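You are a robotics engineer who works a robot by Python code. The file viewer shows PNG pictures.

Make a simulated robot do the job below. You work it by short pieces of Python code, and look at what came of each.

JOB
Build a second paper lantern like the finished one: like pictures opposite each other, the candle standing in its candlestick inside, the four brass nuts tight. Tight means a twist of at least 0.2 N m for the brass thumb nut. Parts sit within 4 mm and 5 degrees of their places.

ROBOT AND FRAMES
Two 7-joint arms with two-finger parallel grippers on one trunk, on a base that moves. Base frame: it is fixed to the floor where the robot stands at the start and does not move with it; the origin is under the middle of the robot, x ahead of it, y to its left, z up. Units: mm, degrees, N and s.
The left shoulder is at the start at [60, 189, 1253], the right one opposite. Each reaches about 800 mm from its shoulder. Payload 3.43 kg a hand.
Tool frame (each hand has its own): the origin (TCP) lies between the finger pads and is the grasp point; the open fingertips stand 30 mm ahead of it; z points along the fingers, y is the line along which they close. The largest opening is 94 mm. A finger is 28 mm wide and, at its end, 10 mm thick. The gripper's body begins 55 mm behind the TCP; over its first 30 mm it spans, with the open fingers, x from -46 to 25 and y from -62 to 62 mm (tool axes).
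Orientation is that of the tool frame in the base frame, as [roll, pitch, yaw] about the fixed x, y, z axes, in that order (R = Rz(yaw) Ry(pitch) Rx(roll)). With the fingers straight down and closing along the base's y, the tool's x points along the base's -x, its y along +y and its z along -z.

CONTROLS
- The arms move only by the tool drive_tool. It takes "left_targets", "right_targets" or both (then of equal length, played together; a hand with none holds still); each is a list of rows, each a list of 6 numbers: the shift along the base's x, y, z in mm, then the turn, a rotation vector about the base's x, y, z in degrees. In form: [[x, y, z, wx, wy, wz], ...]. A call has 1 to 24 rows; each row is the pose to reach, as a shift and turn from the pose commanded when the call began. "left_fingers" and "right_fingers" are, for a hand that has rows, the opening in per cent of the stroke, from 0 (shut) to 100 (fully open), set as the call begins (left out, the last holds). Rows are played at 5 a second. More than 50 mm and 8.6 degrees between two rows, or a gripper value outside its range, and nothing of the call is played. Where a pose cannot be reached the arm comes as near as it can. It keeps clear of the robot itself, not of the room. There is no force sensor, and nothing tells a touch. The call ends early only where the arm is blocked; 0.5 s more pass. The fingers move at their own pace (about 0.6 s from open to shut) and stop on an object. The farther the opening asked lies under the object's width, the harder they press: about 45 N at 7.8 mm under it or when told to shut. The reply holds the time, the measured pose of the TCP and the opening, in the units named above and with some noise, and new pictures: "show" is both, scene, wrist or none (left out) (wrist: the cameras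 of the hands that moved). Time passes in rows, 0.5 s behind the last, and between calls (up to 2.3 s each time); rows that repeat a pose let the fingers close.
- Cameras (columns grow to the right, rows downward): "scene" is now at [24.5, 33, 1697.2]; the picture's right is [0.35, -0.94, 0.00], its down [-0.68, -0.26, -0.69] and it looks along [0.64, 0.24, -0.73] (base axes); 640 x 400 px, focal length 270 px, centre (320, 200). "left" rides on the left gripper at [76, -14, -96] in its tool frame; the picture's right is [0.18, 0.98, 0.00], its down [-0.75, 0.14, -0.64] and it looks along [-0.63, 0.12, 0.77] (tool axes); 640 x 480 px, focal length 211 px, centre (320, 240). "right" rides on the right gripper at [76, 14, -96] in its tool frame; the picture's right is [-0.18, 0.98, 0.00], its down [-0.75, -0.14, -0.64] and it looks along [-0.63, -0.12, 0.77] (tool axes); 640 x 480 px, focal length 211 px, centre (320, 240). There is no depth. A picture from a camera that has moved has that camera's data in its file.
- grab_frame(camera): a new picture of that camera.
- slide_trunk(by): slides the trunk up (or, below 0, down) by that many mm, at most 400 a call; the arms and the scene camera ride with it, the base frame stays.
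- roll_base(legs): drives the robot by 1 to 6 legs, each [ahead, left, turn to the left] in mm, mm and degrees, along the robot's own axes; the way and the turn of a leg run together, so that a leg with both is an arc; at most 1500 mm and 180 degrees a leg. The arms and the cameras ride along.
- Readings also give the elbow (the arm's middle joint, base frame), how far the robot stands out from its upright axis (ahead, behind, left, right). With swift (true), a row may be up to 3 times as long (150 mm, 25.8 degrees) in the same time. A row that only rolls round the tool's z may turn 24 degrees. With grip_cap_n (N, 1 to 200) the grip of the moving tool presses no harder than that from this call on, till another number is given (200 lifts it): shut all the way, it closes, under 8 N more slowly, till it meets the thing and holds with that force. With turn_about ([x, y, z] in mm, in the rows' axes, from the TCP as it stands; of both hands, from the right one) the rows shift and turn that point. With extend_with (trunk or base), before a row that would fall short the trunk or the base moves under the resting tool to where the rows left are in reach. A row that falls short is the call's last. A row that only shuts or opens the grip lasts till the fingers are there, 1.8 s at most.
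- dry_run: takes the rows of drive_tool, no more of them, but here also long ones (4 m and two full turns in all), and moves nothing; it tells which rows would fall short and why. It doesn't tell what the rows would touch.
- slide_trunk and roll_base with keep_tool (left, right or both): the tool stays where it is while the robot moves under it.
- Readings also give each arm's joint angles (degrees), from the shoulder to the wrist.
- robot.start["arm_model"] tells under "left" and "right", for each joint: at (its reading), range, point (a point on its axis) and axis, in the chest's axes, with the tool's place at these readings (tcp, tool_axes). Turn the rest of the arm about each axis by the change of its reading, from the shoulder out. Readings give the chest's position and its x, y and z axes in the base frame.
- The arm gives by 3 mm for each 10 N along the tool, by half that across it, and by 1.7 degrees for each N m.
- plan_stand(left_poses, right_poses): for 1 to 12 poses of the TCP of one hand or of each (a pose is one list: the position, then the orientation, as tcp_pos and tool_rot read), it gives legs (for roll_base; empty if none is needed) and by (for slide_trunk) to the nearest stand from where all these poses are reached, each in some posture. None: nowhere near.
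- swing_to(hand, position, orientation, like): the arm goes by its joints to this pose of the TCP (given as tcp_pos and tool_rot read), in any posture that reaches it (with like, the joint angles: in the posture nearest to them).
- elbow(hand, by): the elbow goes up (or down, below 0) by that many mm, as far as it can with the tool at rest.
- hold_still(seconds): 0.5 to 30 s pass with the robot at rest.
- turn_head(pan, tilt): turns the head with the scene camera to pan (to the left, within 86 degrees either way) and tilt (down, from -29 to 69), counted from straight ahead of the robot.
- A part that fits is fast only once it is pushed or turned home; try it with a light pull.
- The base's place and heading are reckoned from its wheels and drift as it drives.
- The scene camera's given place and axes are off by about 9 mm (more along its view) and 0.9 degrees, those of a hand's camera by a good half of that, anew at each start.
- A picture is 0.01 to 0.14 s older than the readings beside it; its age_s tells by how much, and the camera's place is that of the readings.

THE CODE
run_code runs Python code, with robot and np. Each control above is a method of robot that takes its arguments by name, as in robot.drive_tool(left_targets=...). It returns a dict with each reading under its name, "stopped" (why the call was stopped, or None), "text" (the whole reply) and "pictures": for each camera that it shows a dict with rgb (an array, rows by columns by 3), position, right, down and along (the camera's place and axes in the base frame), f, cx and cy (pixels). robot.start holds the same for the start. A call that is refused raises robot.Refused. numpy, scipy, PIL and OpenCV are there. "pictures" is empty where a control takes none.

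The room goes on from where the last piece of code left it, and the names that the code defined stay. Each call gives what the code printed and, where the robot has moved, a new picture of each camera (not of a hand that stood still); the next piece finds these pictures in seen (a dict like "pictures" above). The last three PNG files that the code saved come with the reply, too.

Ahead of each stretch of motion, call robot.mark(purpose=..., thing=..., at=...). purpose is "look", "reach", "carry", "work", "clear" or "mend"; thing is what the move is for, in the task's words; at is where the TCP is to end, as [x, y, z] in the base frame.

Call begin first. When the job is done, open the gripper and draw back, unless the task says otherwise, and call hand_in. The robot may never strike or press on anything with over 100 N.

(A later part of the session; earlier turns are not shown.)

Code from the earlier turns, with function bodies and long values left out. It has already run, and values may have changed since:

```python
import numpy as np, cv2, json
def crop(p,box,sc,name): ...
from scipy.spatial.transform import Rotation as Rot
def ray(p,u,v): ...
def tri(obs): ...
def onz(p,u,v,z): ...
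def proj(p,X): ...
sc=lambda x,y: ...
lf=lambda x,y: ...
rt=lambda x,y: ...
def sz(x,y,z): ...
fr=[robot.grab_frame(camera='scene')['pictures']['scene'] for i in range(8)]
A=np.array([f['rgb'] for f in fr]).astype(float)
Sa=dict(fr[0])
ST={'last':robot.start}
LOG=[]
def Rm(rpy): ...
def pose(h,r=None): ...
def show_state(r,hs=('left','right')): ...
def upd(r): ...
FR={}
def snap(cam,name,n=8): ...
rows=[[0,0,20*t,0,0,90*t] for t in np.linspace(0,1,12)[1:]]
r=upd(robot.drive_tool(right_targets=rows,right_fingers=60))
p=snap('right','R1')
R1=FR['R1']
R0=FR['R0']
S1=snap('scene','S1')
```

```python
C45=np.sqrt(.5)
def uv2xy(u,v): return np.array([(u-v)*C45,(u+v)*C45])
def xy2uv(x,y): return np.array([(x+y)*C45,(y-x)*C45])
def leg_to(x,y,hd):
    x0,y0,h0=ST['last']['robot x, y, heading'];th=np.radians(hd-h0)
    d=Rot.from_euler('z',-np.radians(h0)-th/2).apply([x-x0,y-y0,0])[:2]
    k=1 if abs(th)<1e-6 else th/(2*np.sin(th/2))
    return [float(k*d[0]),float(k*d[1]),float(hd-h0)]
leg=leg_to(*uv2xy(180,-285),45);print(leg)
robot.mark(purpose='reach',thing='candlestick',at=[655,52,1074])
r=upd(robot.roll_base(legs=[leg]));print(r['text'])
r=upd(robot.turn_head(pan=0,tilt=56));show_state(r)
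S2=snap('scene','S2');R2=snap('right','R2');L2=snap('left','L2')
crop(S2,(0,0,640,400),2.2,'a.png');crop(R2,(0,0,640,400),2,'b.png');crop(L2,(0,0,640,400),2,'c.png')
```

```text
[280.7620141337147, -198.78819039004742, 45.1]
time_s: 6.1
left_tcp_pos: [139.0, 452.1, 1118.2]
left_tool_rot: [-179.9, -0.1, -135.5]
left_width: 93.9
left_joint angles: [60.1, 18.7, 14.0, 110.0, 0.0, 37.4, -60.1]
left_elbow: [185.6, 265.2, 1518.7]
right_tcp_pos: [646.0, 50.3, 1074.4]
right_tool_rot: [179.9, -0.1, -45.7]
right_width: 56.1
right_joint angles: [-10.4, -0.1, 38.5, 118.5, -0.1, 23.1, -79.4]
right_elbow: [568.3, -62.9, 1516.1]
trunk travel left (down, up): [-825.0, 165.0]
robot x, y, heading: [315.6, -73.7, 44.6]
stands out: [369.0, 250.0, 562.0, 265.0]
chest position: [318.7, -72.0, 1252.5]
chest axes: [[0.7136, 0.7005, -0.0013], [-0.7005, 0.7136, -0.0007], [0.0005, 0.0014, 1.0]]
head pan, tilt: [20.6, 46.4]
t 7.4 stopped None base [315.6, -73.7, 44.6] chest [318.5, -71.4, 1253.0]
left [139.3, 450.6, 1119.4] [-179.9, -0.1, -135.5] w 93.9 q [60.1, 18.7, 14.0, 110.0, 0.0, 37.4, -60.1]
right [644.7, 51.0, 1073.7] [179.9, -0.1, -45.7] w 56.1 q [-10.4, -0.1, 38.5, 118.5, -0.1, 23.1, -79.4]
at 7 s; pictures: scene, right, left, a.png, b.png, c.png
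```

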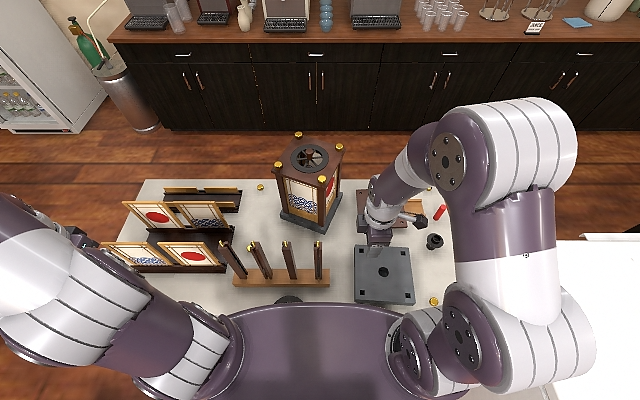

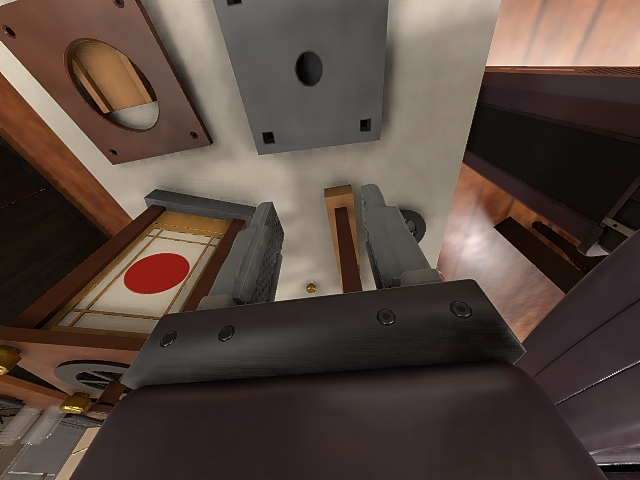

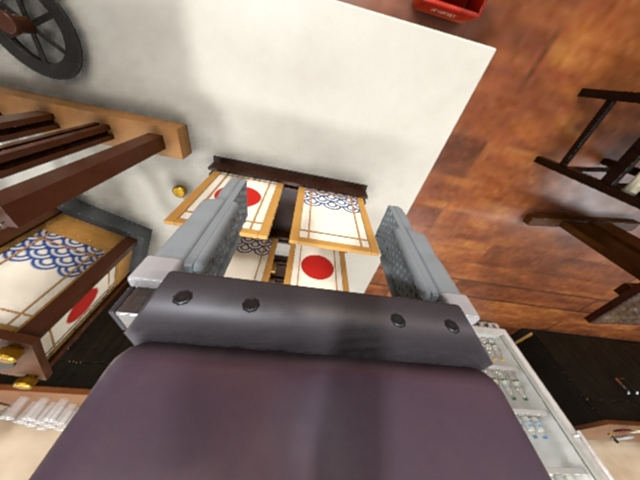

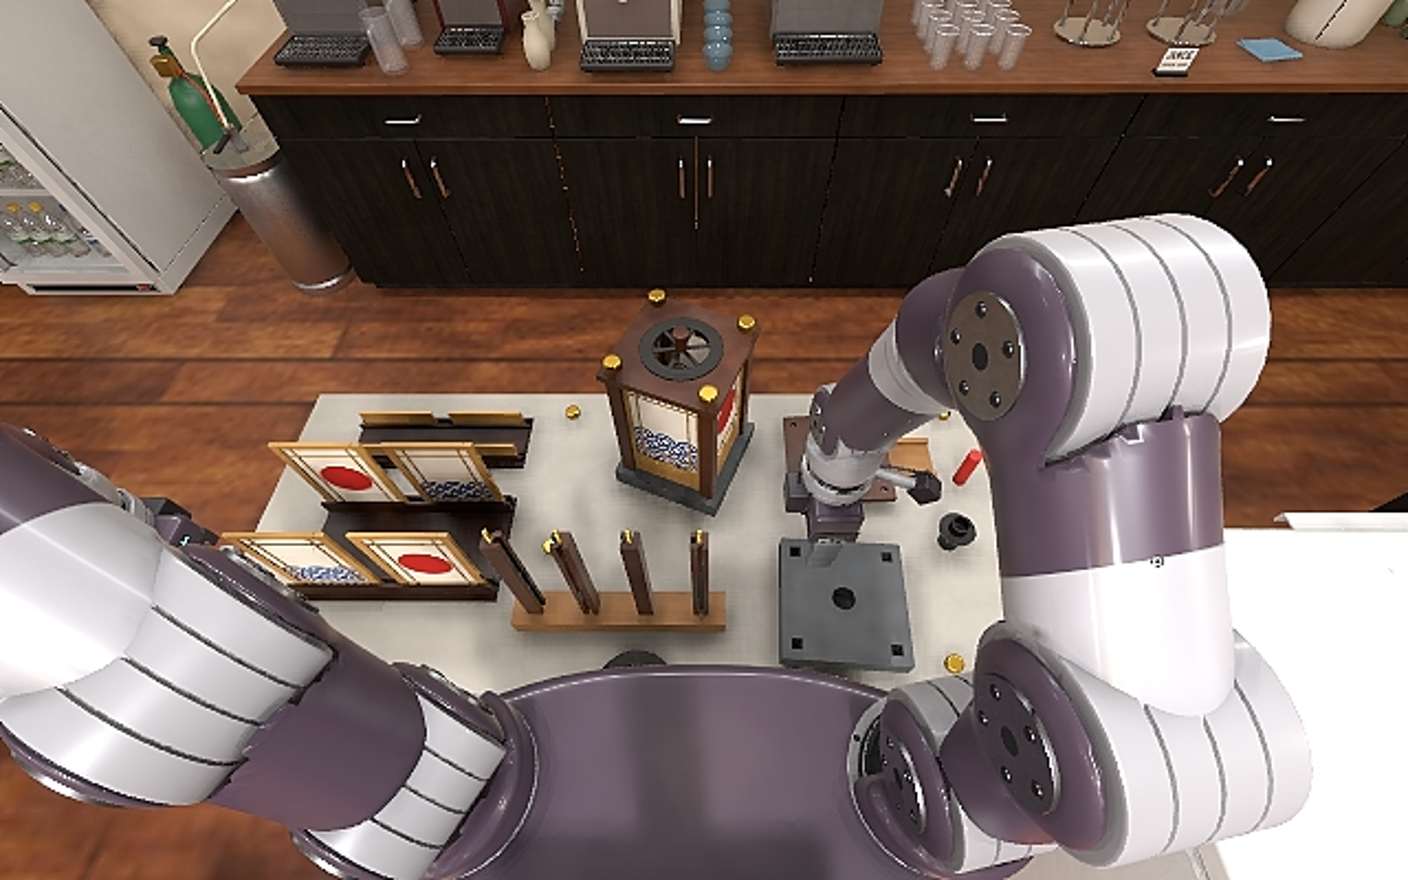

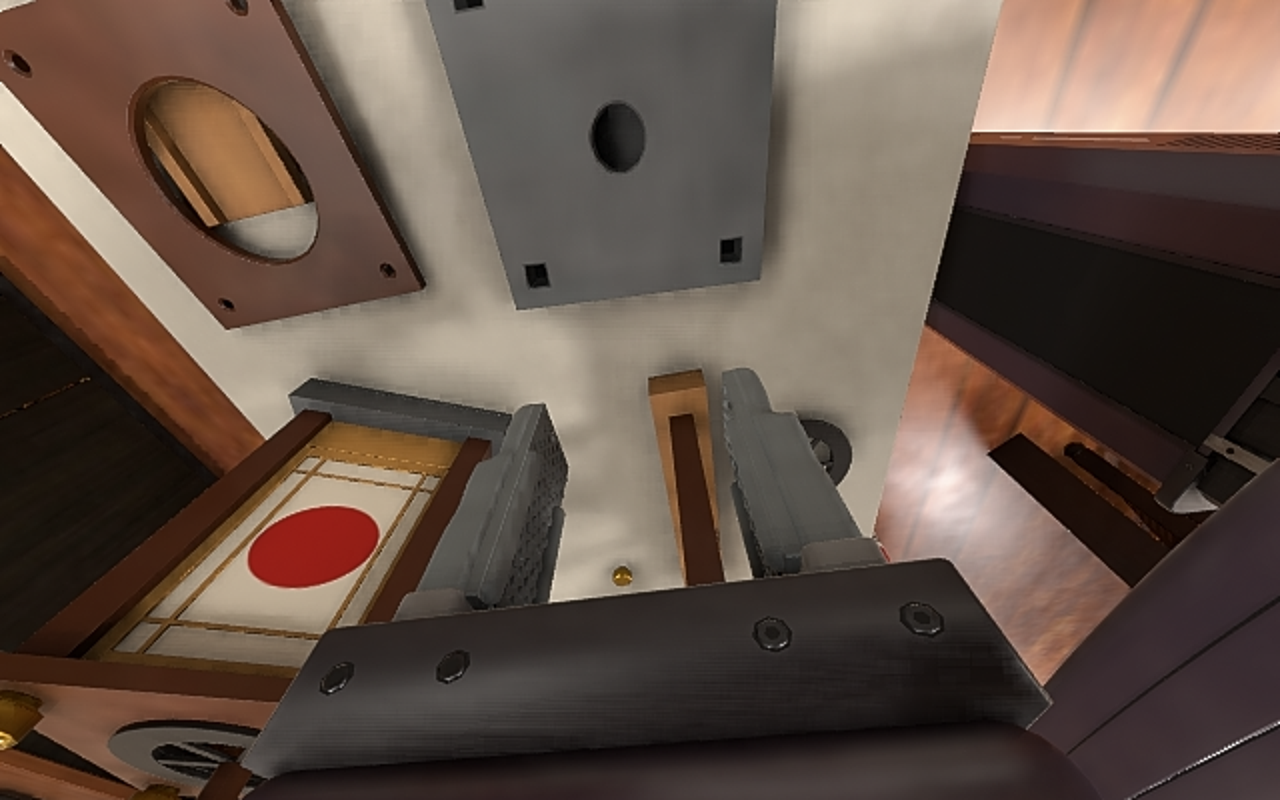

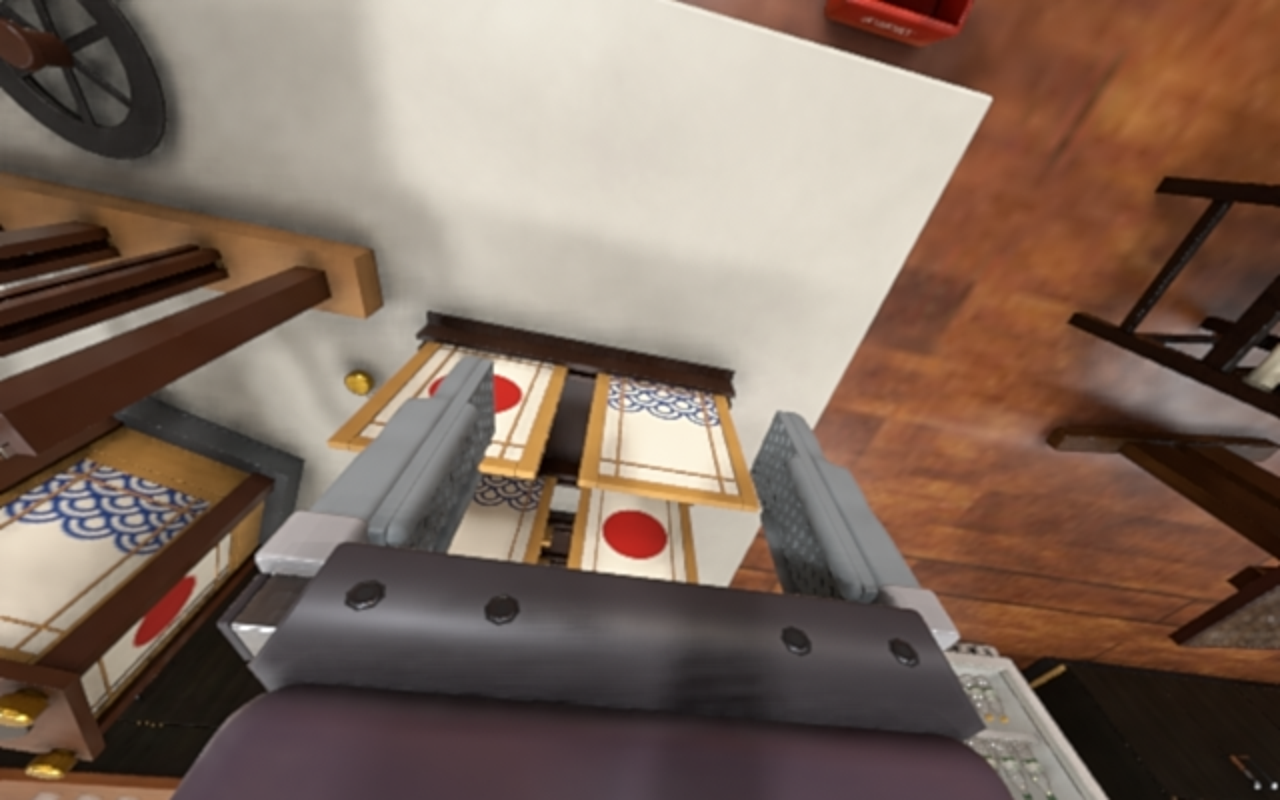

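```python
crop(S2,(100,170,260,290),8,'a.png');crop(S2,(210,120,370,300),6,'b.png');crop(R2,(0,170,280,430),4.5,'c.png')
for n in ('R0','R1','R2','L0','L2'):
    p=FR[n];h=p['cam'];t,R=pose(h,p['read'])
    print(n,R.inv().apply(p['position']-t).round(2),R.inv().apply(p['along']).round(4),R.inv().apply(p['right']).round(4))
print(seen['right']['position'],FR['R2']['position'],seen['left']['position'],FR['L2']['position'])
```

```text
R0 [ 78.19  15.06 -95.46] [-0.6325 -0.1188  0.7653] [-1.836e-01  9.830e-01  9.000e-04]
R1 [ 76.3   13.97 -98.97] [-0.6311 -0.1187  0.7665] [-0.1848  0.9827 -0.    ]
R2 [ 74.88  14.53 -97.44] [-0.6317 -0.1201  0.7659] [-0.1844  0.9828  0.002 ]
L0 [ 76.53 -14.9  -97.93] [-0.6295  0.1182  0.768 ] [ 1.837e-01  9.830e-01 -8.000e-04]
L2 [ 75.87 -11.29 -95.35] [-0.6316  0.1183  0.7662] [1.843e-01 9.828e-01 1.000e-04]
[ 686.6  -12.5 1171.3] [ 686.6  -12.5 1171.3] [  93.1  389.6 1214.9] [  93.1  389.6 1214.9]
at 7 s; pictures: a.png, b.png, c.png
```

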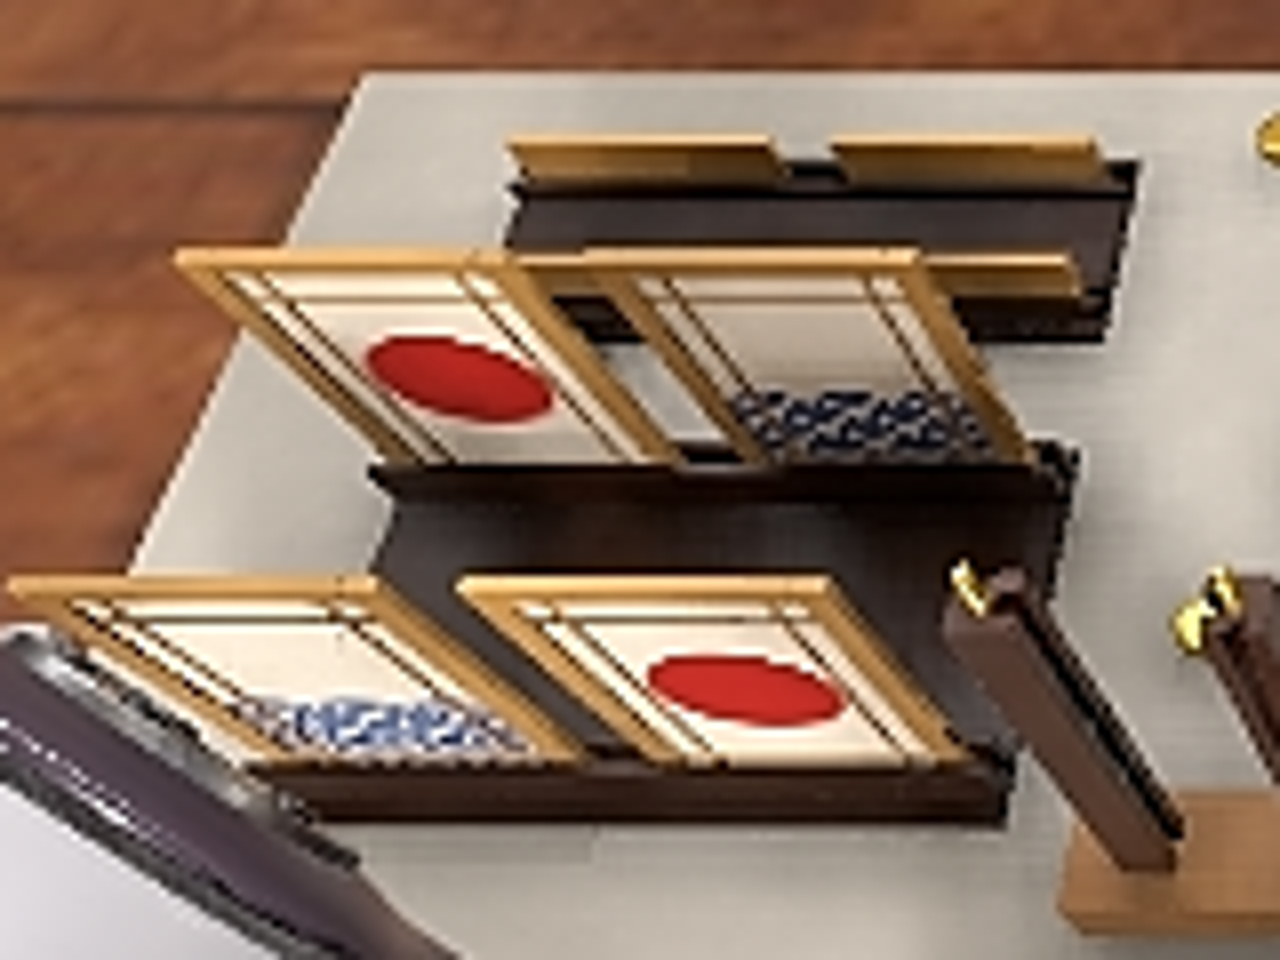

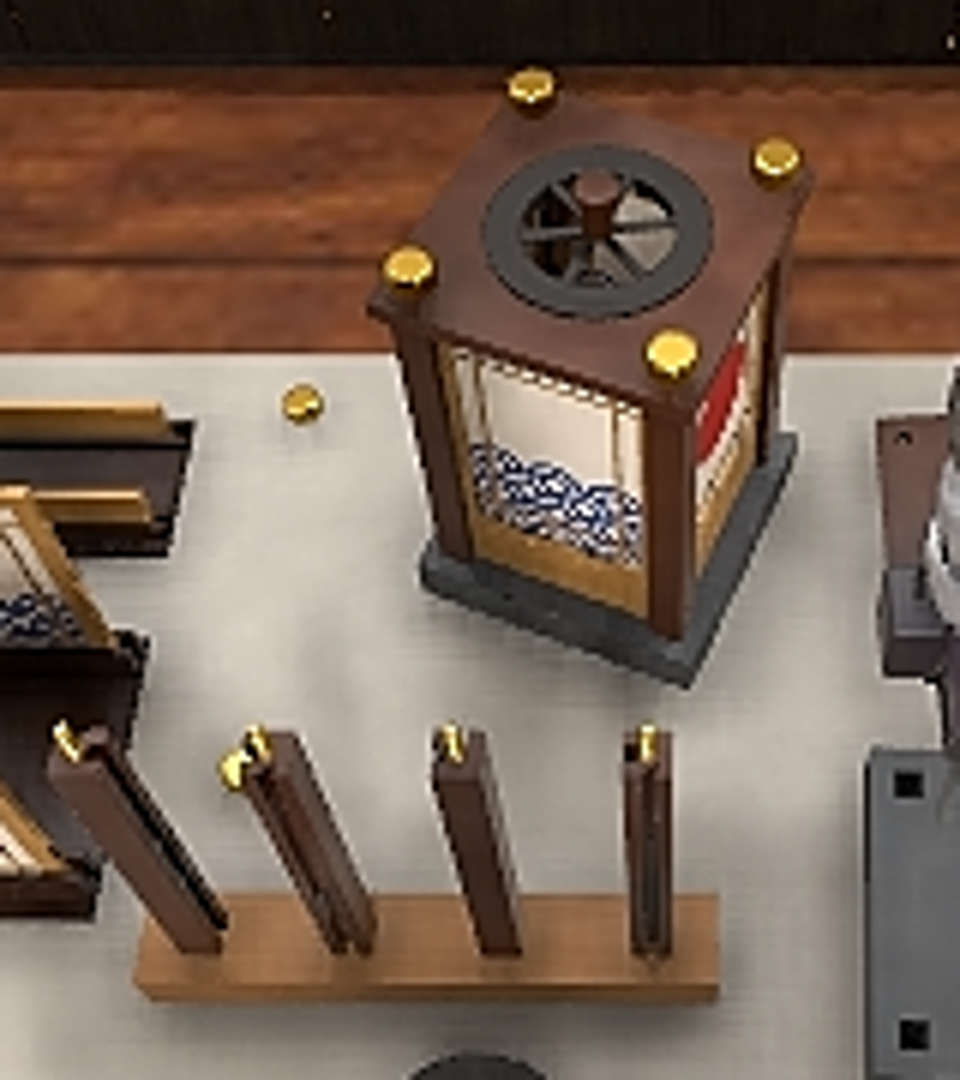

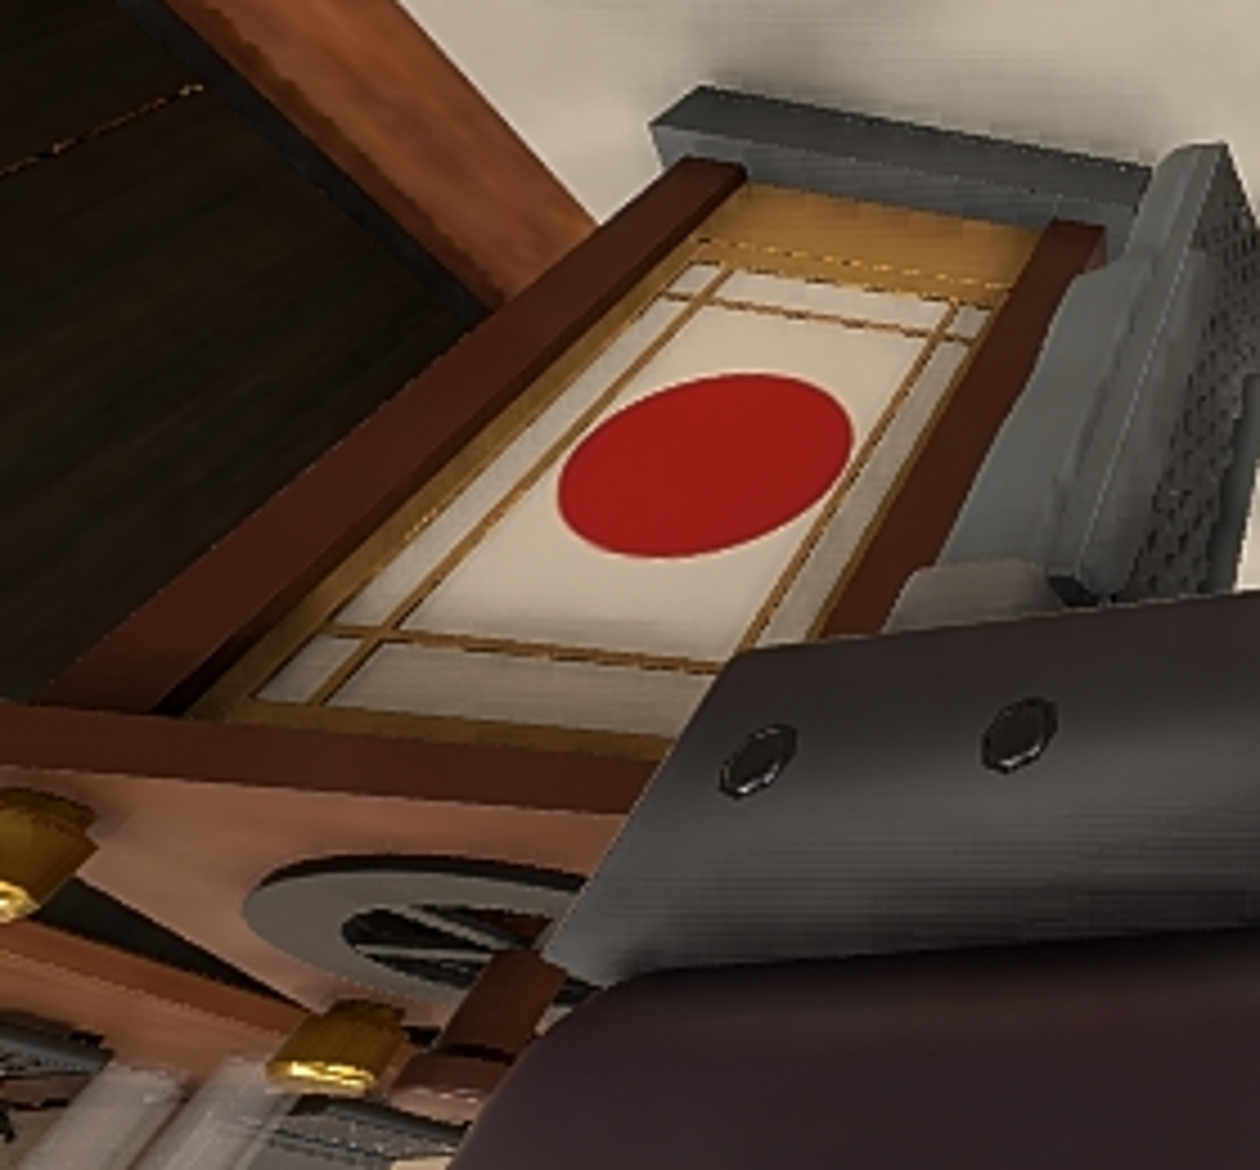

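```python
RW=Rot.from_euler('z',-45,degrees=True)   # base frame -> table-aligned frame W (u ahead, v left)
def W(x): return RW.apply(x)
def Bf(x): return RW.inv().apply(x)
def T(obs):
    x,e=tri(obs);return W(x).round(1),e
def Z(p,u,v,z): return W(onz(p,u,v,z)).round(1)
R1,R2,S2,S0,L0,L2=[FR[k] for k in('R1','R2','S2','S0','L0','L2')]
r1=lambda x,y:(R1,x/5,140+y/5); r2=lambda x,y:(R2,x/2,y/2); s0=lambda x,y:(S0,325+x/9,155+y/9); s2=lambda x,y:(S2,x/2.2,y/2.2); l2=lambda x,y:(L2,x/2,y/2)
print('base FL',T([r1(928,718),r2(517,309),s0(262,668),s2(779,539)]))
print('base NL',T([r1(1060,492),r2(760,279),s0(458,995),s2(780,664)]))
print('base NR',T([r1(522,236),s0(853,858),s2(914,666)]))
print('base FR',T([r1(475,551),s0(620,548),s2(897,544)]))
print('base NR bottom',T([r1(596,195),s0(836,893)]))
print('sock FL',T([r1(890,680),r2(538,275),s0(333,679),s2(795,551)]))
print('sock NL',T([r1(990,500),r2(731,250),s0(490,935),s2(797,643)]))
print('hole',T([r1(761,520),r2(618,137),s0(549,753),s2(843,597)]))
print('cup top',T([r1(115,536),s0(768,418),s2(958,523)]))
print('stem foot',T([r1(272,440),s0(738,500)]))
print('candle top',T([s0(707,218),s2(977,455)]), 'foot',T([s0(675,325),s2(961,478)]))
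print('frame NL',T([r1(870,740),r2(423,286),s0(228,560)]),'FL',T([r2(227,328),s0(66,333),s2(784,417)]))
s2a=lambda x,y:(S2,100+x/8,170+y/8); l0=lambda x,y:(L0,x/2.2,y/2.2); s0a=lambda x,y:(S0,170+x/9,200+y/9)
print('panel FrontL, left',T([s2a(8,581),l0(1031,146),l2(759,508)]),'right',T([s2a(376,581),l0(732,346),l2(581,484)]))
print('panel FrontR, left',T([s2a(456,581),l0(683,386),l2(535,476)]),'right',T([s2a(828,581),l2(331,443),s0a(628,550)]))
print('panel BackL, left',T([s2a(175,255),l0(1079,433)]),'BackR right',T([s2a(918,255),l0(648,624),s0a(547,247)]))
print('board back L',T([s2a(507,141),l0(1001,489)]),'back R right',T([s2a(1095,141),s0a(552,190),l0(746,598)]))
print('rack corner',T([s2a(1005,824),s0a(773,853),l2(428,312)]))
```

```text
base FL (array([ 588.8, -401.4,  833.8]), [13.1, 6.3, 9.7, 9.4])
base NL (array([ 405. , -388.4,  836.8]), [12.6, 4.4, 8.4, 13.0])
base NR (array([ 387.1, -562.8,  852.1]), [10.4, 7.8, 3.4])
base FR (array([ 565.5, -575.1,  850.1]), [12.0, 8.8, 4.1])
base NR bottom (array([ 399.2, -575.2,  805.2]), [6.6, 6.6])
sock FL (array([ 564.8, -423.1,  838.7]), [11.0, 4.9, 8.1, 8.0])
sock NL (array([ 426.2, -413. ,  838.2]), [9.8, 3.4, 6.0, 7.3])
hole (array([ 490.8, -487.4,  838.5]), [10.4, 5.1, 8.1, 7.7])
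cup top (array([ 582.9, -662.1,  881.5]), [12.7, 8.7, 4.3])
stem foot (array([ 592.9, -671.8,  814.1]), [10.0, 10.0])
candle top (array([ 716.5, -724.9,  865.5]), [4.8, 4.8]) foot (array([ 720.1, -728.7,  784.5]), [4.6, 4.6])
frame NL (array([ 668.6, -429.4,  810.6]), [9.1, 3.2, 10.5]) FL (array([ 852.8, -430.1,  792.3]), [11.4, 6.0, 6.6])
panel FrontL, left (array([ 520.8,  322.4, 1005.6]), [5.1, 3.3, 2.5]) right (array([ 521.8,  200. , 1002.3]), [5.9, 2.7, 4.5])
panel FrontR, left (array([ 522.2,  171. , 1002.5]), [6.3, 4.6, 2.6]) right (array([519.6,  46.7, 996.9]), [3.3, 4.3, 2.2])
panel BackL, left (array([ 649.1,  315.5, 1010.8]), [3.6, 3.6]) BackR right (array([653.7,  43.5, 999.7]), [3.9, 4.6, 3.5])
board back L (array([811.8, 312.8, 864.3]), [4.0, 4.0]) back R right (array([815.3,  41. , 853.7]), [4.7, 6.6, 6.0])
rack corner (array([501. ,  36.7, 804.2]), [4.2, 4.9, 8.1])
at 7 s; pictures: none, as the robot has not moved
```

```python
src=r'''
import numpy as np, cv2
from scipy.spatial.transform import Rotation as Rot
from scipy.ndimage import map_coordinates
from PIL import Image
PV={};PP={}
def par(n,v,s):
    PV[n]=float(v);PP[n]=(float(v),float(s))
def Rz(a):
    a=np.radians(a);c,s=np.cos(a),np.sin(a);return np.array([[c,-s,0],[s,c,0],[0,0,1.]])
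def rv(v): return cv2.Rodrigues(np.radians(np.array(v,float)))[0]
RWm=Rz(-45)
class Rec(dict):
    def __init__(s,d): s.d=d;s.used=set()
    def __getitem__(s,k): s.used.add(k);return s.d[k]
def ev(e,P):
    return e(P) if callable(e) else (P[e] if isinstance(e,str) else e)
PR={}
def prim(name,kind,fn,solid=True,tool=None,edges=True):
    # fn(P)->(origin,R,S); box: q in [-1,1]^2 x [0,1]; cyl: (cos,sin,[0,1]); rect, circ: outline at q_z=1
    PR[name]=dict(kind=kind,fn=fn,solid=solid,tool=tool,edges=edges)
NOM={}
def setnom(h,c,along,right):
    a=np.array(along,float);a/=np.linalg.norm(a);r=np.array(right,float);r-=a*(r@a);r/=np.linalg.norm(r)
    NOM[h]=(np.array(c,float),np.stack([r,np.cross(a,r),a],1))
def addframe(F,name,stand,prims,sp=0.6,sr=0.07):
    p=F[name];p['name']=name;p['stand']=stand;p['prims']=list(prims);p.setdefault('pts',[]);p['obs']=[]
    Rc=RWm@np.stack([p['right'],p['down'],p['along']],1);U,_,V=np.linalg.svd(Rc);Rc=U@V;c=RWm@p['position']
    h=p['cam']
    if h=='scene': p['t0'],p['R0']=c,Rc
    else:
        t=RWm@np.array(p['read'][h+'_tcp_pos']);R=RWm@Rot.from_euler('xyz',p['read'][h+'_tool_rot'],degrees=True).as_matrix()
        R2=Rc@NOM[h][1].T;Rm=Rot.from_matrix(np.array([R,R2])).mean().as_matrix();t2=c-Rm@NOM[h][0]
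        p['t0'],p['R0']=(t+t2)/2,Rm;p['w']=p['read'][h+'_width']
    p['piv']=RWm@np.array(list(p['read']['robot x, y, heading'][:2])+[0.])
    for i in range(6): par(f'{name}.n{i}',0,sp if i<3 else sr)
def toolpose(p,P):
    n=p['name'];s=p['stand'];Rs=Rz(P[s+'.a'])
    t=Rs@(p['t0']-p['piv'])+p['piv']+np.array([P[s+'.u']+P[n+'.n0'],P[s+'.v']+P[n+'.n1'],P[n+'.n2']])
    return t,rv([P[n+'.n3'],P[n+'.n4'],P[n+'.n5']])@Rs@p['R0']
def handeye(h,P):
    d=np.array([P[f'{h}.e{i}'] for i in range(6)])
    if h=='scene': return d[:3],rv(d[3:])
    return NOM[h][0]+d[:3],NOM[h][1]@rv(d[3:])
def campose(p,P):
    t,R=toolpose(p,P);c,Rc=handeye(p['cam'],P);return t+R@c,R@Rc,p['f']*(1+P[p['cam']+'.f'])
def pj(cp,p,X):
    Y=(np.atleast_2d(X)-cp[0])@cp[1];return np.array([p['cx'],p['cy']])+cp[2]*Y[:,:2]/Y[:,2:],Y[:,2]
def geo(name,p,P):
    d=PR[name];o,R,S=d['fn'](P);o=np.array(o,float);S=np.array(S,float)
    if d['tool']:
        t,Rt=toolpose(p,P);o=t+Rt@o;R=Rt@R
    return o,R,S
def hit(kind,o,R,S,c,X,margin=0.):
    # does the segment from c to X pass through the solid
    S=np.abs(S);a=R.T@(c-o);D=(X-o)@R-a;L=np.linalg.norm(D,axis=1);D=np.where(np.abs(D)<1e-9,1e-9,D)
    z0=(-margin-a[2])/D[:,2];z1=(S[2]+margin-a[2])/D[:,2];lo=np.minimum(z0,z1);hi=np.maximum(z0,z1)
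    if kind=='box':
        for k in(0,1):
            t0=(-S[k]-margin-a[k])/D[:,k];t1=(S[k]+margin-a[k])/D[:,k];lo=np.maximum(lo,np.minimum(t0,t1));hi=np.minimum(hi,np.maximum(t0,t1))
    else:
        A=(D[:,:2]**2).sum(1);B=D[:,:2]@a[:2];C=a[:2]@a[:2]-(S[0]+margin)**2;q=B*B-A*C;s=np.sqrt(np.maximum(q,0))
        lo=np.maximum(lo,(-B-s)/A);hi=np.where(q>0,np.minimum(hi,(-B+s)/A),-1)
    return (hi>lo)&(hi>0)&(lo<1-(3*margin+2.5)/L)
BODY={'right':np.array([(60,480),(104,408),(118,380),(159,309),(478,274),(531,355),(524,365),(618,480)]),'left':np.array([(26,480),(108,360),(128,340),(122,330),(167,267),(457,300),(497,366),(530,400),(578,480)])}
def samples(name,p,P,cp,step=3.):
    d=PR[name];o,R,S=geo(name,p,P);k=d['kind'];a=R.T@(cp[0]-o);Q=[];Tn=[]
    def seg(A,B):
        A=np.array(A,float);B=np.array(B,float);uv,z=pj(cp,p,o+(np.array([A,B])*S)@R.T)
        L=np.linalg.norm(uv[1]-uv[0]) if z.min()>10 else 600
        n=int(min(max(L-3,0)/step+(L>4),150))
        if n<1: return
        m=min(1.5/L,.4);t=m+(1-2*m)*(np.arange(n)+.5)/n;Q.append(A+np.outer(t,B-A));Tn.append(np.tile(B-A,(n,1)))
    def ring(z,front):
        uv,dz=pj(cp,p,o+R@np.array([0,0,z*S[2]]));n=int(np.clip(2*np.pi*S[0]*cp[2]/max(dz[0],20)/step,10,120))
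        th=np.arange(n)*2*np.pi/n;q=np.stack([np.cos(th),np.sin(th),np.full(n,z)],1);t=np.stack([-np.sin(th),np.cos(th),0*th],1)
        m=(q[:,:2]@a[:2]>S[0]) if front else np.ones(n,bool)
        Q.append(q[m]);Tn.append(t[m])
    top=a[2]>S[2];bot=a[2]<0
    if k in('box','rect'):
        C=[(1,1),(-1,1),(-1,-1),(1,-1)];vis=[a[1]>S[1],a[0]<-S[0],a[1]<-S[1],a[0]>S[0]]
        for i in range(4):
            A,B=C[i],C[(i+1)%4]
            if top or (vis[i] and k=='box'): seg(A+(1,),B+(1,))
            if k=='box':
                if (vis[i] or bot) and d['edges']!='nobot': seg(A+(0,),B+(0,))
                if vis[i] or vis[i-1]: seg(A+(0,),A+(1,))
    elif k=='circ':
        if top: ring(1,False)
    elif k=='cyl':
        ring(1,not top)
        if d['edges']!='nobot': ring(0,not bot)
        D=np.hypot(*a[:2])
        if D>S[0]*1.05:
            for s in(1,-1):
                th=np.arctan2(a[1],a[0])+s*np.arccos(S[0]/D);seg((np.cos(th),np.sin(th),0),(np.cos(th),np.sin(th),1))
    elif k=='line': seg((-1,0,1),(1,0,1))
    if not Q: return None
    Q=np.concatenate(Q);Tn=np.concatenate(Tn)
    if not len(Q): return None
    X=o+(Q*S)@R.T;uv,z=pj(cp,p,X);T3=(Tn*S)@R.T;T3/=np.linalg.norm(T3,axis=1)[:,None];u2,_=pj(cp,p,X+T3*.1);t=u2-uv;t/=np.linalg.norm(t,axis=1)[:,None]+1e-12
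    H,Wd=p['img'].shape[:2];ok=(z>15)&(uv[:,0]>4)&(uv[:,0]<Wd-4)&(uv[:,1]>4)&(uv[:,1]<H-4)
    if 'mask' not in p:
        m=np.zeros((H,Wd),np.uint8)
        if p['cam'] in BODY: cv2.fillPoly(m,[BODY[p['cam']]],1)
        p['mask']=m
    ii=np.clip(uv.astype(int),0,[Wd-1,H-1]);ok&=p['mask'][ii[:,1],ii[:,0]]==0
    if p['cam']!='scene' and not d.get('finger'):
        tt,Rt=toolpose(p,P)
        for s in(1,-1):
            for (y0,y1,z0,z1,x) in((0,10,5,30,12),(0,17,-42,8,14),(0,27,-58,-38,15)):
                ok&=~hit('box',tt+Rt@np.array([0,s*(p['w']/2+(y0+y1)/2),z0]),Rt,np.array([x,(y1-y0)/2,z1-z0]),cp[0],X,p.get('fm',2.5))
    for n2 in p['prims']:
        d2=PR[n2]
        if n2!=name and d2['solid'] and d2['kind'] in('box','cyl') and ok.any():
            same=n2.split('.')[0]==name.split('.')[0]
            if n2 not in p['_g']: p['_g'][n2]=geo(n2,p,P)
            ok&=~hit(d2['kind'],*p['_g'][n2],cp[0],X,-0.3 if same or d2.get('floor') else 1.5)
    return Q[ok],uv[ok],t[ok]
def assoc(p,rad=3.,thr=5.,only=None):
    cp=campose(p,PV);p['obs']=[o for o in p['obs'] if only is not None and not o[0].startswith(tuple(only))];p['_g']={}
    if 'sm' not in p: p['sm']=cv2.GaussianBlur(p['img'],(0,0),0.6)
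    for name in p['prims']:
        if not PR[name]['edges'] or name.startswith(tuple(p.get('skip',()))): continue
        if only is not None and not name.startswith(tuple(only)): continue
        s=samples(name,p,PV,cp)
        if s is None or not len(s[0]): continue
        Q,uv,t=s;n=np.stack([-t[:,1],t[:,0]],1);ss=np.arange(-rad-1,rad+1.01,.25)
        G=uv[:,None,None]+n[:,None,None]*ss[None,:,None,None]+t[:,None,None]*np.array([-1,0,1.])[None,None,:,None]-.5
        I=np.stack([map_coordinates(p['sm'][...,c],[G[...,1],G[...,0]],order=1,mode='nearest').mean(2) for c in range(3)],-1)
        g=np.linalg.norm(I[:,4:]-I[:,:-4],axis=2)/1.732;sc=ss[2:-2]
        g=(g[:,2:]+g[:,1:-1]+g[:,:-2])/3;sc=sc[1:-1]
        pk=np.zeros_like(g);pk[:,1:-1]=np.where((g[:,1:-1]>=g[:,2:])&(g[:,1:-1]>g[:,:-2]),g[:,1:-1],0)
        w=np.sqrt(pk)*np.exp(-.5*(sc/(rad*.7))**2);j=np.clip(w.argmax(1),1,len(sc)-2);i=np.arange(len(j));gm=pk[i,j]
        a,b,c=g[i,j-1],g[i,j],g[i,j+1];off=sc[j]+.25*np.clip(.5*(a-c)/np.minimum(a-2*b+c,-1e-6),-.6,.6)
        ok=gm>thr
        if ok.any(): p['obs'].append((name,Q[ok],uv[ok]+n[ok]*off[ok,None],n[ok],np.clip(gm[ok]/20,.3,1)))
def addpt(p,name,q,uv,sig=1.):
    for n in((1.,0),(0,1.)): p['pts'].append((name,np.array([q],float),np.array([uv],float),np.array([n]),np.array([.7/sig])))
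def resid(p,o,P,cp):
    og,R,S=geo(o[0],p,P);uv,_=pj(cp,p,og+(o[1]*S)@R.T);return ((uv-o[2])*o[3]).sum(1)
def solve(frames,free=None,its=4,c=0.5,usepts=True,useedges=True,sig=0.7,verbose=False):
    items=[];names=set()
    for p in frames:
        rc=Rec(PV);campose(p,rc);L=[]
        for o,isp in [(o,0) for o in p['obs'] if useedges]+[(o,1) for o in p['pts'] if usepts]:
            r2=Rec(PV);geo(o[0],p,r2);L.append((o,r2.used,isp));names|=r2.used
        items.append((p,rc.used,L));names|=rc.used
    names=sorted(n for n in names if PP[n][1]>0 and (free is None or free(n)));ix={n:i for i,n in enumerate(names)};N=len(names)
    for it in range(its):
        H=np.diag([1/PP[n][1]**2 for n in names]);g=np.array([(PV[n]-PP[n][0])/PP[n][1]**2 for n in names]);st={}
        for p,cu,L in items:
            cp=campose(p,PV);cps={}
            for n in cu:
                if n in ix: PV[n]+=1e-4;cps[n]=campose(p,PV);PV[n]-=1e-4
            al=[]
            for o,gu,isp in L:
                og,R,S=geo(o[0],p,PV);X=og+(o[1]*S)@R.T
                r=((pj(cp,p,X)[0]-o[2])*o[3]).sum(1);ns=[n for n in cu|gu if n in ix];J=np.zeros((len(r),len(ns)))
                for k,n in enumerate(ns):
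                    if n in gu: PV[n]+=1e-4;r2=resid(p,o,PV,cps.get(n,cp));PV[n]-=1e-4
                    else: r2=((pj(cps[n],p,X)[0]-o[2])*o[3]).sum(1)
                    J[:,k]=(r2-r)/1e-4
                w=o[4]**2/sig**2/(1+(r/(c if not isp else 4))**2)*p.get('wt',1)*PR[o[0]].get('wt',1);id_=[ix[n] for n in ns]
                H[np.ix_(id_,id_)]+=J.T@(J*w[:,None]);g[id_]+=J.T@(w*r);al.append(r)
            if al: al=np.concatenate(al);st[p['name']]=(len(al),round(float(np.median(np.abs(al))),2))
        d=-np.linalg.solve(H,g)
        for n,x in zip(names,d): PV[n]+=x
    C=np.sqrt(np.diag(np.linalg.inv(H)));SD.update(zip(names,C))
    if verbose: print(st)
    return st
SD={}
def pp(*pre):
    print('  '.join(f'{n}={PV[n]:.2f}({SD.get(n,0):.2f})' for n in PV if n.startswith(pre)))
def overlay(p,box,sc,fn,gain=1.,obs=True,model=True):
    im=np.clip(255*(np.clip(p['img']/255,0,1))**(1/gain),0,255).astype(np.uint8)
    im=np.array(Image.fromarray(im).crop(box).resize((int((box[2]-box[0])*sc),int((box[3]-box[1])*sc)),Image.BICUBIC))
    if model:
        cp=campose(p,PV);p['_g']={}
        for name in p['prims']:
            if not PR[name]['edges']: continue
            s=samples(name,p,PV,cp,step=2.)
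            if s is None: continue
            for q in (s[1]-box[:2])*sc-.5: cv2.circle(im,(int(q[0]*16),int(q[1]*16)),16,(0,255,0),-1,cv2.LINE_AA,4)
    if fn: Image.fromarray(im).save(fn)
    return im
def wray(p,u,v):
    c,R,f=campose(p,PV);d=R@np.array([(u-p['cx'])/f,(v-p['cy'])/f,1]);return c,d/np.linalg.norm(d)
def wz(p,u,v,z):
    c,d=wray(p,u,v);return (c+d*(z-c[2])/d[2]).round(1)
def wtri(obs):
    A=np.zeros((3,3));b=np.zeros(3);R=[]
    for p,u,v in obs:
        o,d=wray(p,u,v);M=np.eye(3)-np.outer(d,d);A+=M;b+=M@o;R.append((o,M))
    x=np.linalg.solve(A,b);return x.round(1),[round(float(np.linalg.norm(M@(x-o))),1) for o,M in R]
'''
open('vis.py','w').write(src);exec(src)
setnom('right',[76,14.2,-96.4],[-0.6318,-0.1190,0.7660],[-0.1843,0.9829,0])
setnom('left',[76,-14.2,-96.4],[-0.6310,0.1185,0.7666],[0.1843,0.9829,0])
for h,(a,b) in dict(right=(3.5,.5),left=(3.5,.5),scene=(7,.9)).items():
    for i in range(6): par(f'{h}.e{i}',0,a if i<3 else b)
    par(h+'.f',0,0.003)
def stand(s,u=0,v=0,a=0,sp=30,sa=2): par(s+'.u',u,sp);par(s+'.v',v,sp);par(s+'.a',a,sa)
stand('s0');stand('s1',sp=0,sa=0)
I3=np.eye(3)
par('T.z',810,10)
def obj(n,u,v,a=None,s=15):
    par(n+'.u',u,s);par(n+'.v',v,s)
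    if a is not None: par(n+'.a',a,4)
def op(P,n,du=0,dv=0,z=0):
    R=Rz(P[n+'.a']) if n+'.a' in PV else I3
    return np.array([P[n+'.u'],P[n+'.v'],P['T.z']+z])+R@np.array([du,dv,0]),R
obj('B',492,-485,0);par('B.s',90,5);par('B.h',25,5);par('B.p',68,4);par('B.k',7,2);par('B.r',14,2)
prim('B.box','box',lambda P:(*op(P,'B'),(P['B.s'],P['B.s'],P['B.h'])));PR['B.box']['floor']=1
CORN={'FL':(1,1),'NL':(-1,1),'NR':(-1,-1),'FR':(1,-1)}
for k,(a,b) in CORN.items(): prim('B.s'+k,'rect',lambda P,a=a,b=b:(*op(P,'B',a*P['B.p'],b*P['B.p']),(P['B.k'],P['B.k'],P['B.h'])))
prim('B.hole','circ',lambda P:(*op(P,'B'),(P['B.r'],P['B.r'],P['B.h'])))
obj('F',760,-510,0,30);par('F.s',86,5);par('F.z',15,10);par('F.h',12,4);par('F.r',44,4);par('F.k',4.5,2)
prim('F.box','box',lambda P:(*op(P,'F',z=P['F.z']),(P['F.s'],P['F.s'],P['F.h'])))
prim('F.hole','circ',lambda P:(*op(P,'F',z=P['F.z']),(P['F.r'],P['F.r'],P['F.h'])))
for k,(a,b) in CORN.items(): prim('F.s'+k,'circ',lambda P,a=a,b=b:(*op(P,'F',a*P['B.p'],b*P['B.p'],P['F.z']),(P['F.k'],P['F.k'],P['F.h'])))
obj('K',473,-154,0);par('K.su',24,5);par('K.sv',150,8);par('K.h',22,5);par('K.d',80,2)
prim('K.box','box',lambda P:(*op(P,'K'),(P['K.su'],P['K.sv'],P['K.h'])));PR['K.box']['floor']=1
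par('P.s',10,2);par('P.h',232,8);par('P.st',24,5);par('P.sr',3,1)
for i in range(4):
    n=f'P{i+1}';obj(n,473,-34-80*i,0);par(n+'.tu',0,.3);par(n+'.tv',0,.3)
    def pf(P,n=n,z=0):
        o,R=op(P,n,z=P['K.h']);R=rv([-P[n+'.tv'],P[n+'.tu'],0])@R;return o+R[:,2]*z,R
    prim(n+'.box','box',lambda P,pf=pf:(*pf(P),(P['P.s'],P['P.s'],P['P.h'])))
    prim(n+'.stud','cyl',lambda P,pf=pf:(*pf(P,z=P['P.h']),(P['P.sr'],P['P.sr'],P['P.st'])),edges='nobot');PR[n+'.stud']['wt']=.3
obj('M',752,-242,-25);
prim('M.box','box',lambda P:(*op(P,'M'),(P['B.s'],P['B.s'],P['B.h'])));PR['M.box']['floor']=1
prim('M.top','box',lambda P:(*op(P,'M',z=P['B.h']+P['P.h']),(P['F.s'],P['F.s'],P['F.h'])))
prim('M.core','box',lambda P:(*op(P,'M',z=P['B.h']),(P['B.p'],P['B.p'],P['P.h'])),edges=False)
for k,(a,b) in CORN.items(): prim('M.p'+k,'box',lambda P,a=a,b=b:(*op(P,'M',a*P['B.p'],b*P['B.p'],P['B.h']),(P['P.s'],P['P.s'],P['P.h'])))
obj('T',580,-160,0,30);par('T.su',315,20);par('T.sv',600,20);par('T.h',25,10)
prim('T.box','box',lambda P:(*op(P,'T',z=-P['T.h']),(P['T.su'],P['T.sv'],P['T.h'])),solid=False);PR['T.box']['wt']=.3
SCN=list(PR)
for n,s in dict(S0='s0',R0='s0',R1='s0',L0='s0',S2='s1',R2='s1',L2='s1').items(): addframe(FR,n,s,SCN)
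def pts(name,q,*obs):
    for p,u,v in obs: addpt(p,name,q,(u,v))
s0c=lambda x,y:(S0,255+x/7,140+y/7); s2b=lambda x,y:(S2,210+x/6,120+y/6); r2c=lambda x,y:(R2,x/4.5,170+y/4.5); R0=FR['R0']; r0=lambda x,y:(R0,340+x/3,60+y/3); s04=lambda x,y:(S0,160+x/4,130+y/4)
pts('B.box',(1,1,1),r1(928,718),r2(517,309),s0(262,668),s2(779,539))
pts('B.box',(-1,1,1),r1(1060,492),r2(760,279),s0(458,995),s2(780,664))
pts('B.box',(-1,-1,1),r1(522,236),s0(853,858),s2(914,666),l0(110,588))
pts('B.box',(1,-1,1),r1(475,551),s0(620,548),s2(897,544))
pts('B.box',(-1,-1,0),r1(596,195),s0(836,893));pts('B.box',(-1,1,0),r1(1089,447),s0(456,1033),l0(217,510))
pts('B.sFL',(0,0,1),r1(890,680),r2(538,275),s0(333,679),s2(795,551));pts('B.sNL',(0,0,1),r1(990,500),r2(731,250),s0(490,935),s2(797,643),l0(202,546))
pts('B.sNR',(0,0,1),r1(588,312),s0(778,832));pts('B.sFR',(0,0,1),r1(541,544),s0(603,594))
pts('B.hole',(0,0,1),r1(761,520),r2(618,137),s0(549,753),s2(843,597))
pts('F.sNL',(0,0,1),r1(825,752),r2(388,270),s0(243,517));pts('F.sFL',(0,0,1),r1(781,872),r2(226,304),s0(111,336),s2(793,425))
pts('F.sNR',(0,0,1),r1(495,674),r2(238,5),s0(487,417));pts('F.sFR',(0,0,1),r1(487,813),r2(18,63),s0(347,246))
pts('F.box',(1,1,1),r2(227,328),s0(66,333));pts('F.box',(-1,1,0),r2(426,286),r1(876,728))
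pts('K.box',(-1,1,1),s2b(135,977),l2(354,250),s0c(106,1100),l0(466,358));pts('K.box',(-1,1,0),l2(373,249),s0c(116,1127),l0(478,347),s2b(150,998))
pts('K.box',(1,1,1),l2(365,319),s0c(73,1015));pts('K.box',(-1,-1,1),s2b(720,980),r2(705,386),s0c(678,865));pts('K.box',(1,-1,1),s2b(719,895),r2(650,393),s0c(640,797))
pts('K.box',(-1,-1,0),r2(701,369),s2b(718,998))
for i,(a,b) in enumerate(zip([(62,724),(254,730),(450,728),(648,728)],[(78,724),(272,653),(451,591),(622,528)])): pts(f'P{i+1}.stud',(0,0,1),s2b(*a),s0c(*b))
pts('P4.stud',(0,0,1),l0(57,772))
pts('P1.box',(-1,1,0),l2(322,269),s2b(178,952),s0c(142,1049));pts('P1.box',(-1,-1,0),l2(297,267),s2b(220,952),s0c(181,1037))
pts('P3.box',(-1,1,0),s2b(481,954),s0c(443,925),r0(599,405));pts('P3.box',(-1,-1,0),s2b(521,954),s0c(483,912),r0(557,433))
pts('P4.box',(-1,-1,0),r2(692,414),s2b(671,954),r0(420,524));pts('P4.box',(1,-1,0),r2(669,417))
pts('P2.box',(-1,-1,0),s2b(372,953),r0(732,316))
pts('M.box',(1,-1,1),r2c(649,126),s2b(798,435));pts('M.box',(1,-1,0),r2c(702,86));pts('M.box',(-1,1,0),s2b(422,587),s0c(190,648),l2(146,394),r0(812,507));pts('M.box',(-1,-1,0),s2b(688,688),s0c(496,640))
pts('M.top',(-1,1,1),s2b(366,300),s0c(141,300));pts('M.top',(1,-1,1),s2b(815,177));pts('M.top',(-1,-1,1),s0c(494,295))
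pts('T.box',(1,1,1),s2a(364,73),l0(1126,461));pts('T.box',(-1,1,1),l2(993,97));pts('T.box',(1,-1,1),s0(553,99),r1(98,728))
ALL=[FR[n] for n in('S0','R0','R1','L0','S2','R2','L2')]
solve(ALL,its=8,useedges=False,verbose=True);pp('s0','T.','B.','F.','K.','P','M.','right','left','scene')
for p in ALL:
    for o in p['pts']:
        r=resid(p,o,PV,campose(p,PV))
        if abs(r[0])>2: print(p['name'],o[0],o[1],r.round(1))
```

```text
{'S0': (68, 0.26), 'R0': (10, 0.15), 'R1': (34, 0.27), 'L0': (14, 0.54), 'S2': (58, 0.25), 'R2': (36, 0.35), 'L2': (14, 0.7)}
right.e0=1.13(1.82)  right.e1=-1.70(2.15)  right.e2=2.57(2.76)  right.e3=-0.16(0.22)  right.e4=0.41(0.21)  right.e5=0.12(0.21)  right.f=-0.00(0.00)  left.e0=-0.91(2.66)  left.e1=-2.04(2.90)  left.e2=-0.64(2.94)  left.e3=0.25(0.32)  left.e4=0.03(0.25)  left.e5=-0.11(0.28)  left.f=-0.00(0.00)  scene.e0=7.09(3.85)  scene.e1=-1.84(4.33)  scene.e2=-6.50(4.31)  scene.e3=0.51(0.26)  scene.e4=0.17(0.25)  scene.e5=0.33(0.24)  scene.f=-0.00(0.00)  s0.u=1.03(2.07)  s0.v=5.80(2.63)  s0.a=-0.56(0.17)  T.z=808.92(3.54)  B.u=490.02(1.91)  B.v=-492.09(1.53)  B.a=-4.56(0.34)  B.s=90.78(0.62)  B.h=31.16(1.19)  B.p=69.56(0.56)  B.k=7.00(2.00)  B.r=14.00(2.00)  F.u=745.80(3.12)  F.v=-520.15(2.18)  F.a=-0.32(0.36)  F.s=85.76(0.92)  F.z=4.08(2.70)  F.h=14.48(1.98)  F.r=44.00(0.00)  F.k=4.50(2.00)  K.u=481.32(1.91)  K.v=-163.66(1.71)  K.a=-1.16(0.35)  K.su=24.23(0.66)  K.sv=154.52(0.99)  K.h=30.69(1.43)  K.d=80.00(0.00)  P.s=10.21(0.50)  P.h=226.83(3.03)  P.st=24.25(3.13)  P.sr=3.00(1.00)  P1.u=485.18(2.33)  P1.v=-44.18(2.34)  P1.a=1.75(3.10)  P1.tu=0.02(0.29)  P1.tv=0.02(0.28)  P2.u=482.69(2.61)  P2.v=-123.24(2.23)  P2.a=0.28(3.89)  P2.tu=0.01(0.29)  P2.tv=0.02(0.28)  P3.u=481.93(2.15)  P3.v=-202.99(1.77)  P3.a=-0.29(3.43)  P3.tu=0.01(0.29)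  P3.tv=0.03(0.28)  P4.u=479.27(1.88)  P4.v=-281.88(1.69)  P4.a=0.32(3.45)  P4.tu=-0.01(0.27)  P4.tv=0.01(0.28)  M.u=761.62(2.94)  M.v=-259.69(2.09)  M.a=-23.98(0.61)  T.u=584.07(4.14)  T.v=-165.02(3.75)  T.a=-1.10(0.40)  T.su=316.72(3.66)  T.sv=608.77(4.46)  T.h=25.00(10.00)
R1 F.sNR [[0. 0. 1.]] [-2.2]
R1 F.sFR [[0. 0. 1.]] [2.2]
R1 F.sFR [[0. 0. 1.]] [-2.1]
S2 B.box [[-1.  1.  1.]] [-2.8]
R2 F.sFL [[0. 0. 1.]] [2.1]
R2 F.sNR [[0. 0. 1.]] [-5.3]
R2 F.sFR [[0. 0. 1.]] [4.4]
R2 F.box [[1. 1. 1.]] [2.1]
L2 K.box [[-1.  1.  1.]] [3.2]
L2 M.box [[-1.  1.  0.]] [78.9]
L2 M.box [[-1.  1.  0.]] [32.9]
at 7 s; pictures: none, as the robot has not moved
```

```python
L2['pts']=[o for o in L2['pts'] if o[0]!='M.box']
par('F.tu',0,3);par('F.tv',0,3);par('F.p',69,3)
def fop(P,du=0,dv=0):
    o,R=op(P,'F',z=P['F.z']);R=rv([-P['F.tv'],P['F.tu'],0])@R;return o+R@np.array([du,dv,0]),R
prim('F.box','box',lambda P:(*fop(P),(P['F.s'],P['F.s'],P['F.h'])))
prim('F.hole','circ',lambda P:(*fop(P),(P['F.r'],P['F.r'],P['F.h'])))
for k,(a,b) in CORN.items(): prim('F.s'+k,'circ',lambda P,a=a,b=b:(*fop(P,a*P['F.p'],b*P['F.p']),(P['F.k'],P['F.k'],P['F.h'])))
solve(ALL,its=5,useedges=False)
def maskpoly(p,poly):
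    if 'mask' not in p: samples('B.box',dict(p,_g={}) if False else p,PV,campose(p,PV))
    cv2.fillPoly(p['mask'],[np.array(poly,np.int32)],1)
for p in ALL: p['_g']={}
maskpoly(S0,[(0,100),(115,110),(195,245),(260,345),(420,385),(400,300),(450,260),(640,200),(640,400),(0,400)])
maskpoly(S2,[(0,190),(150,290),(225,305),(400,300),(455,280),(450,200),(420,200),(425,230),(385,260),(360,260),(350,190),(440,110),(640,90),(640,400),(0,400)])
for rad in(3,2,1.5):
    for p in ALL: assoc(p,rad)
    solve(ALL,its=3,usepts=rad>2,verbose=True)
pp('s0','T.','B.','F.','K.','P','M.','right','left','scene')
_=overlay(R2,(0,0,460,400),3,'a.png',1.3);_=overlay(R1,(0,100,330,330),4,'b.png',1.3);_=overlay(L2,(0,0,520,400),2.6,'c.png',1.3)
```

```text
{'S0': (936, 0.18), 'R0': (780, 0.15), 'R1': (524, 0.14), 'L0': (608, 0.19), 'S2': (761, 0.21), 'R2': (1042, 0.15), 'L2': (841, 0.18)}
{'S0': (871, 0.15), 'R0': (835, 0.13), 'R1': (585, 0.2), 'L0': (619, 0.19), 'S2': (702, 0.18), 'R2': (988, 0.13), 'L2': (839, 0.16)}
{'S0': (864, 0.12), 'R0': (838, 0.12), 'R1': (576, 0.17), 'L0': (617, 0.22), 'S2': (693, 0.17), 'R2': (967, 0.13), 'L2': (829, 0.14)}
right.e0=-1.38(0.84)  right.e1=0.36(0.67)  right.e2=3.58(2.29)  right.e3=0.39(0.05)  right.e4=0.14(0.13)  right.e5=0.21(0.16)  right.f=0.00(0.00)  left.e0=2.03(2.21)  left.e1=-1.11(2.53)  left.e2=-2.99(2.27)  left.e3=0.55(0.07)  left.e4=0.00(0.14)  left.e5=-0.13(0.16)  left.f=0.00(0.00)  scene.e0=12.83(1.49)  scene.e1=-1.98(1.92)  scene.e2=-5.40(3.29)  scene.e3=0.37(0.08)  scene.e4=-0.09(0.14)  scene.e5=0.44(0.16)  scene.f=-0.00(0.00)  s0.u=1.62(1.52)  s0.v=5.46(1.43)  s0.a=-0.53(0.06)  T.z=803.91(2.92)  B.u=488.68(0.83)  B.v=-492.89(0.86)  B.a=-4.63(0.21)  B.s=91.34(0.38)  B.h=34.10(0.26)  B.p=69.50(0.30)  B.k=7.45(0.16)  B.r=16.31(0.16)  F.u=747.69(1.55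)  F.v=-522.77(1.38)  F.a=-1.37(0.23)  F.s=87.36(0.39)  F.z=7.31(0.48)  F.h=11.65(0.16)  F.r=44.05(0.37)  F.k=5.18(0.22)  K.u=479.79(1.10)  K.v=-164.04(1.23)  K.a=-1.04(0.21)  K.su=24.92(0.16)  K.sv=154.76(0.67)  K.h=34.64(0.26)  K.d=80.00(0.00)  P.s=10.65(0.05)  P.h=229.74(0.96)  P.st=22.05(0.45)  P.sr=2.14(0.23)  P1.u=482.55(1.43)  P1.v=-44.88(1.64)  P1.a=0.83(0.60)  P1.tu=0.11(0.10)  P1.tv=0.05(0.12)  P2.u=481.03(1.21)  P2.v=-124.41(1.36)  P2.a=-0.49(0.45)  P2.tu=0.12(0.10)  P2.tv=-0.08(0.12)  P3.u=479.01(1.02)  P3.v=-203.99(1.10)  P3.a=-0.98(0.43)  P3.tu=0.21(0.10)  P3.tv=-0.06(0.09)  P4.u=477.92(0.89)  P4.v=-283.24(0.92)  P4.a=-0.91(0.53)  P4.tu=-0.09(0.11)  P4.tv=-0.04(0.10)  M.u=761.61(1.56)  M.v=-261.29(1.42)  M.a=-23.73(0.22)  T.u=582.73(1.26)  T.v=-164.80(1.38)  T.a=-1.15(0.20)  T.su=321.53(1.35)  T.sv=614.36(2.55)  T.h=0.64(0.55)  F.tu=-0.58(0.12)  F.tv=5.34(0.19)  F.p=69.40(0.37)
at 7 s; pictures: a.png, b.png, c.png
```

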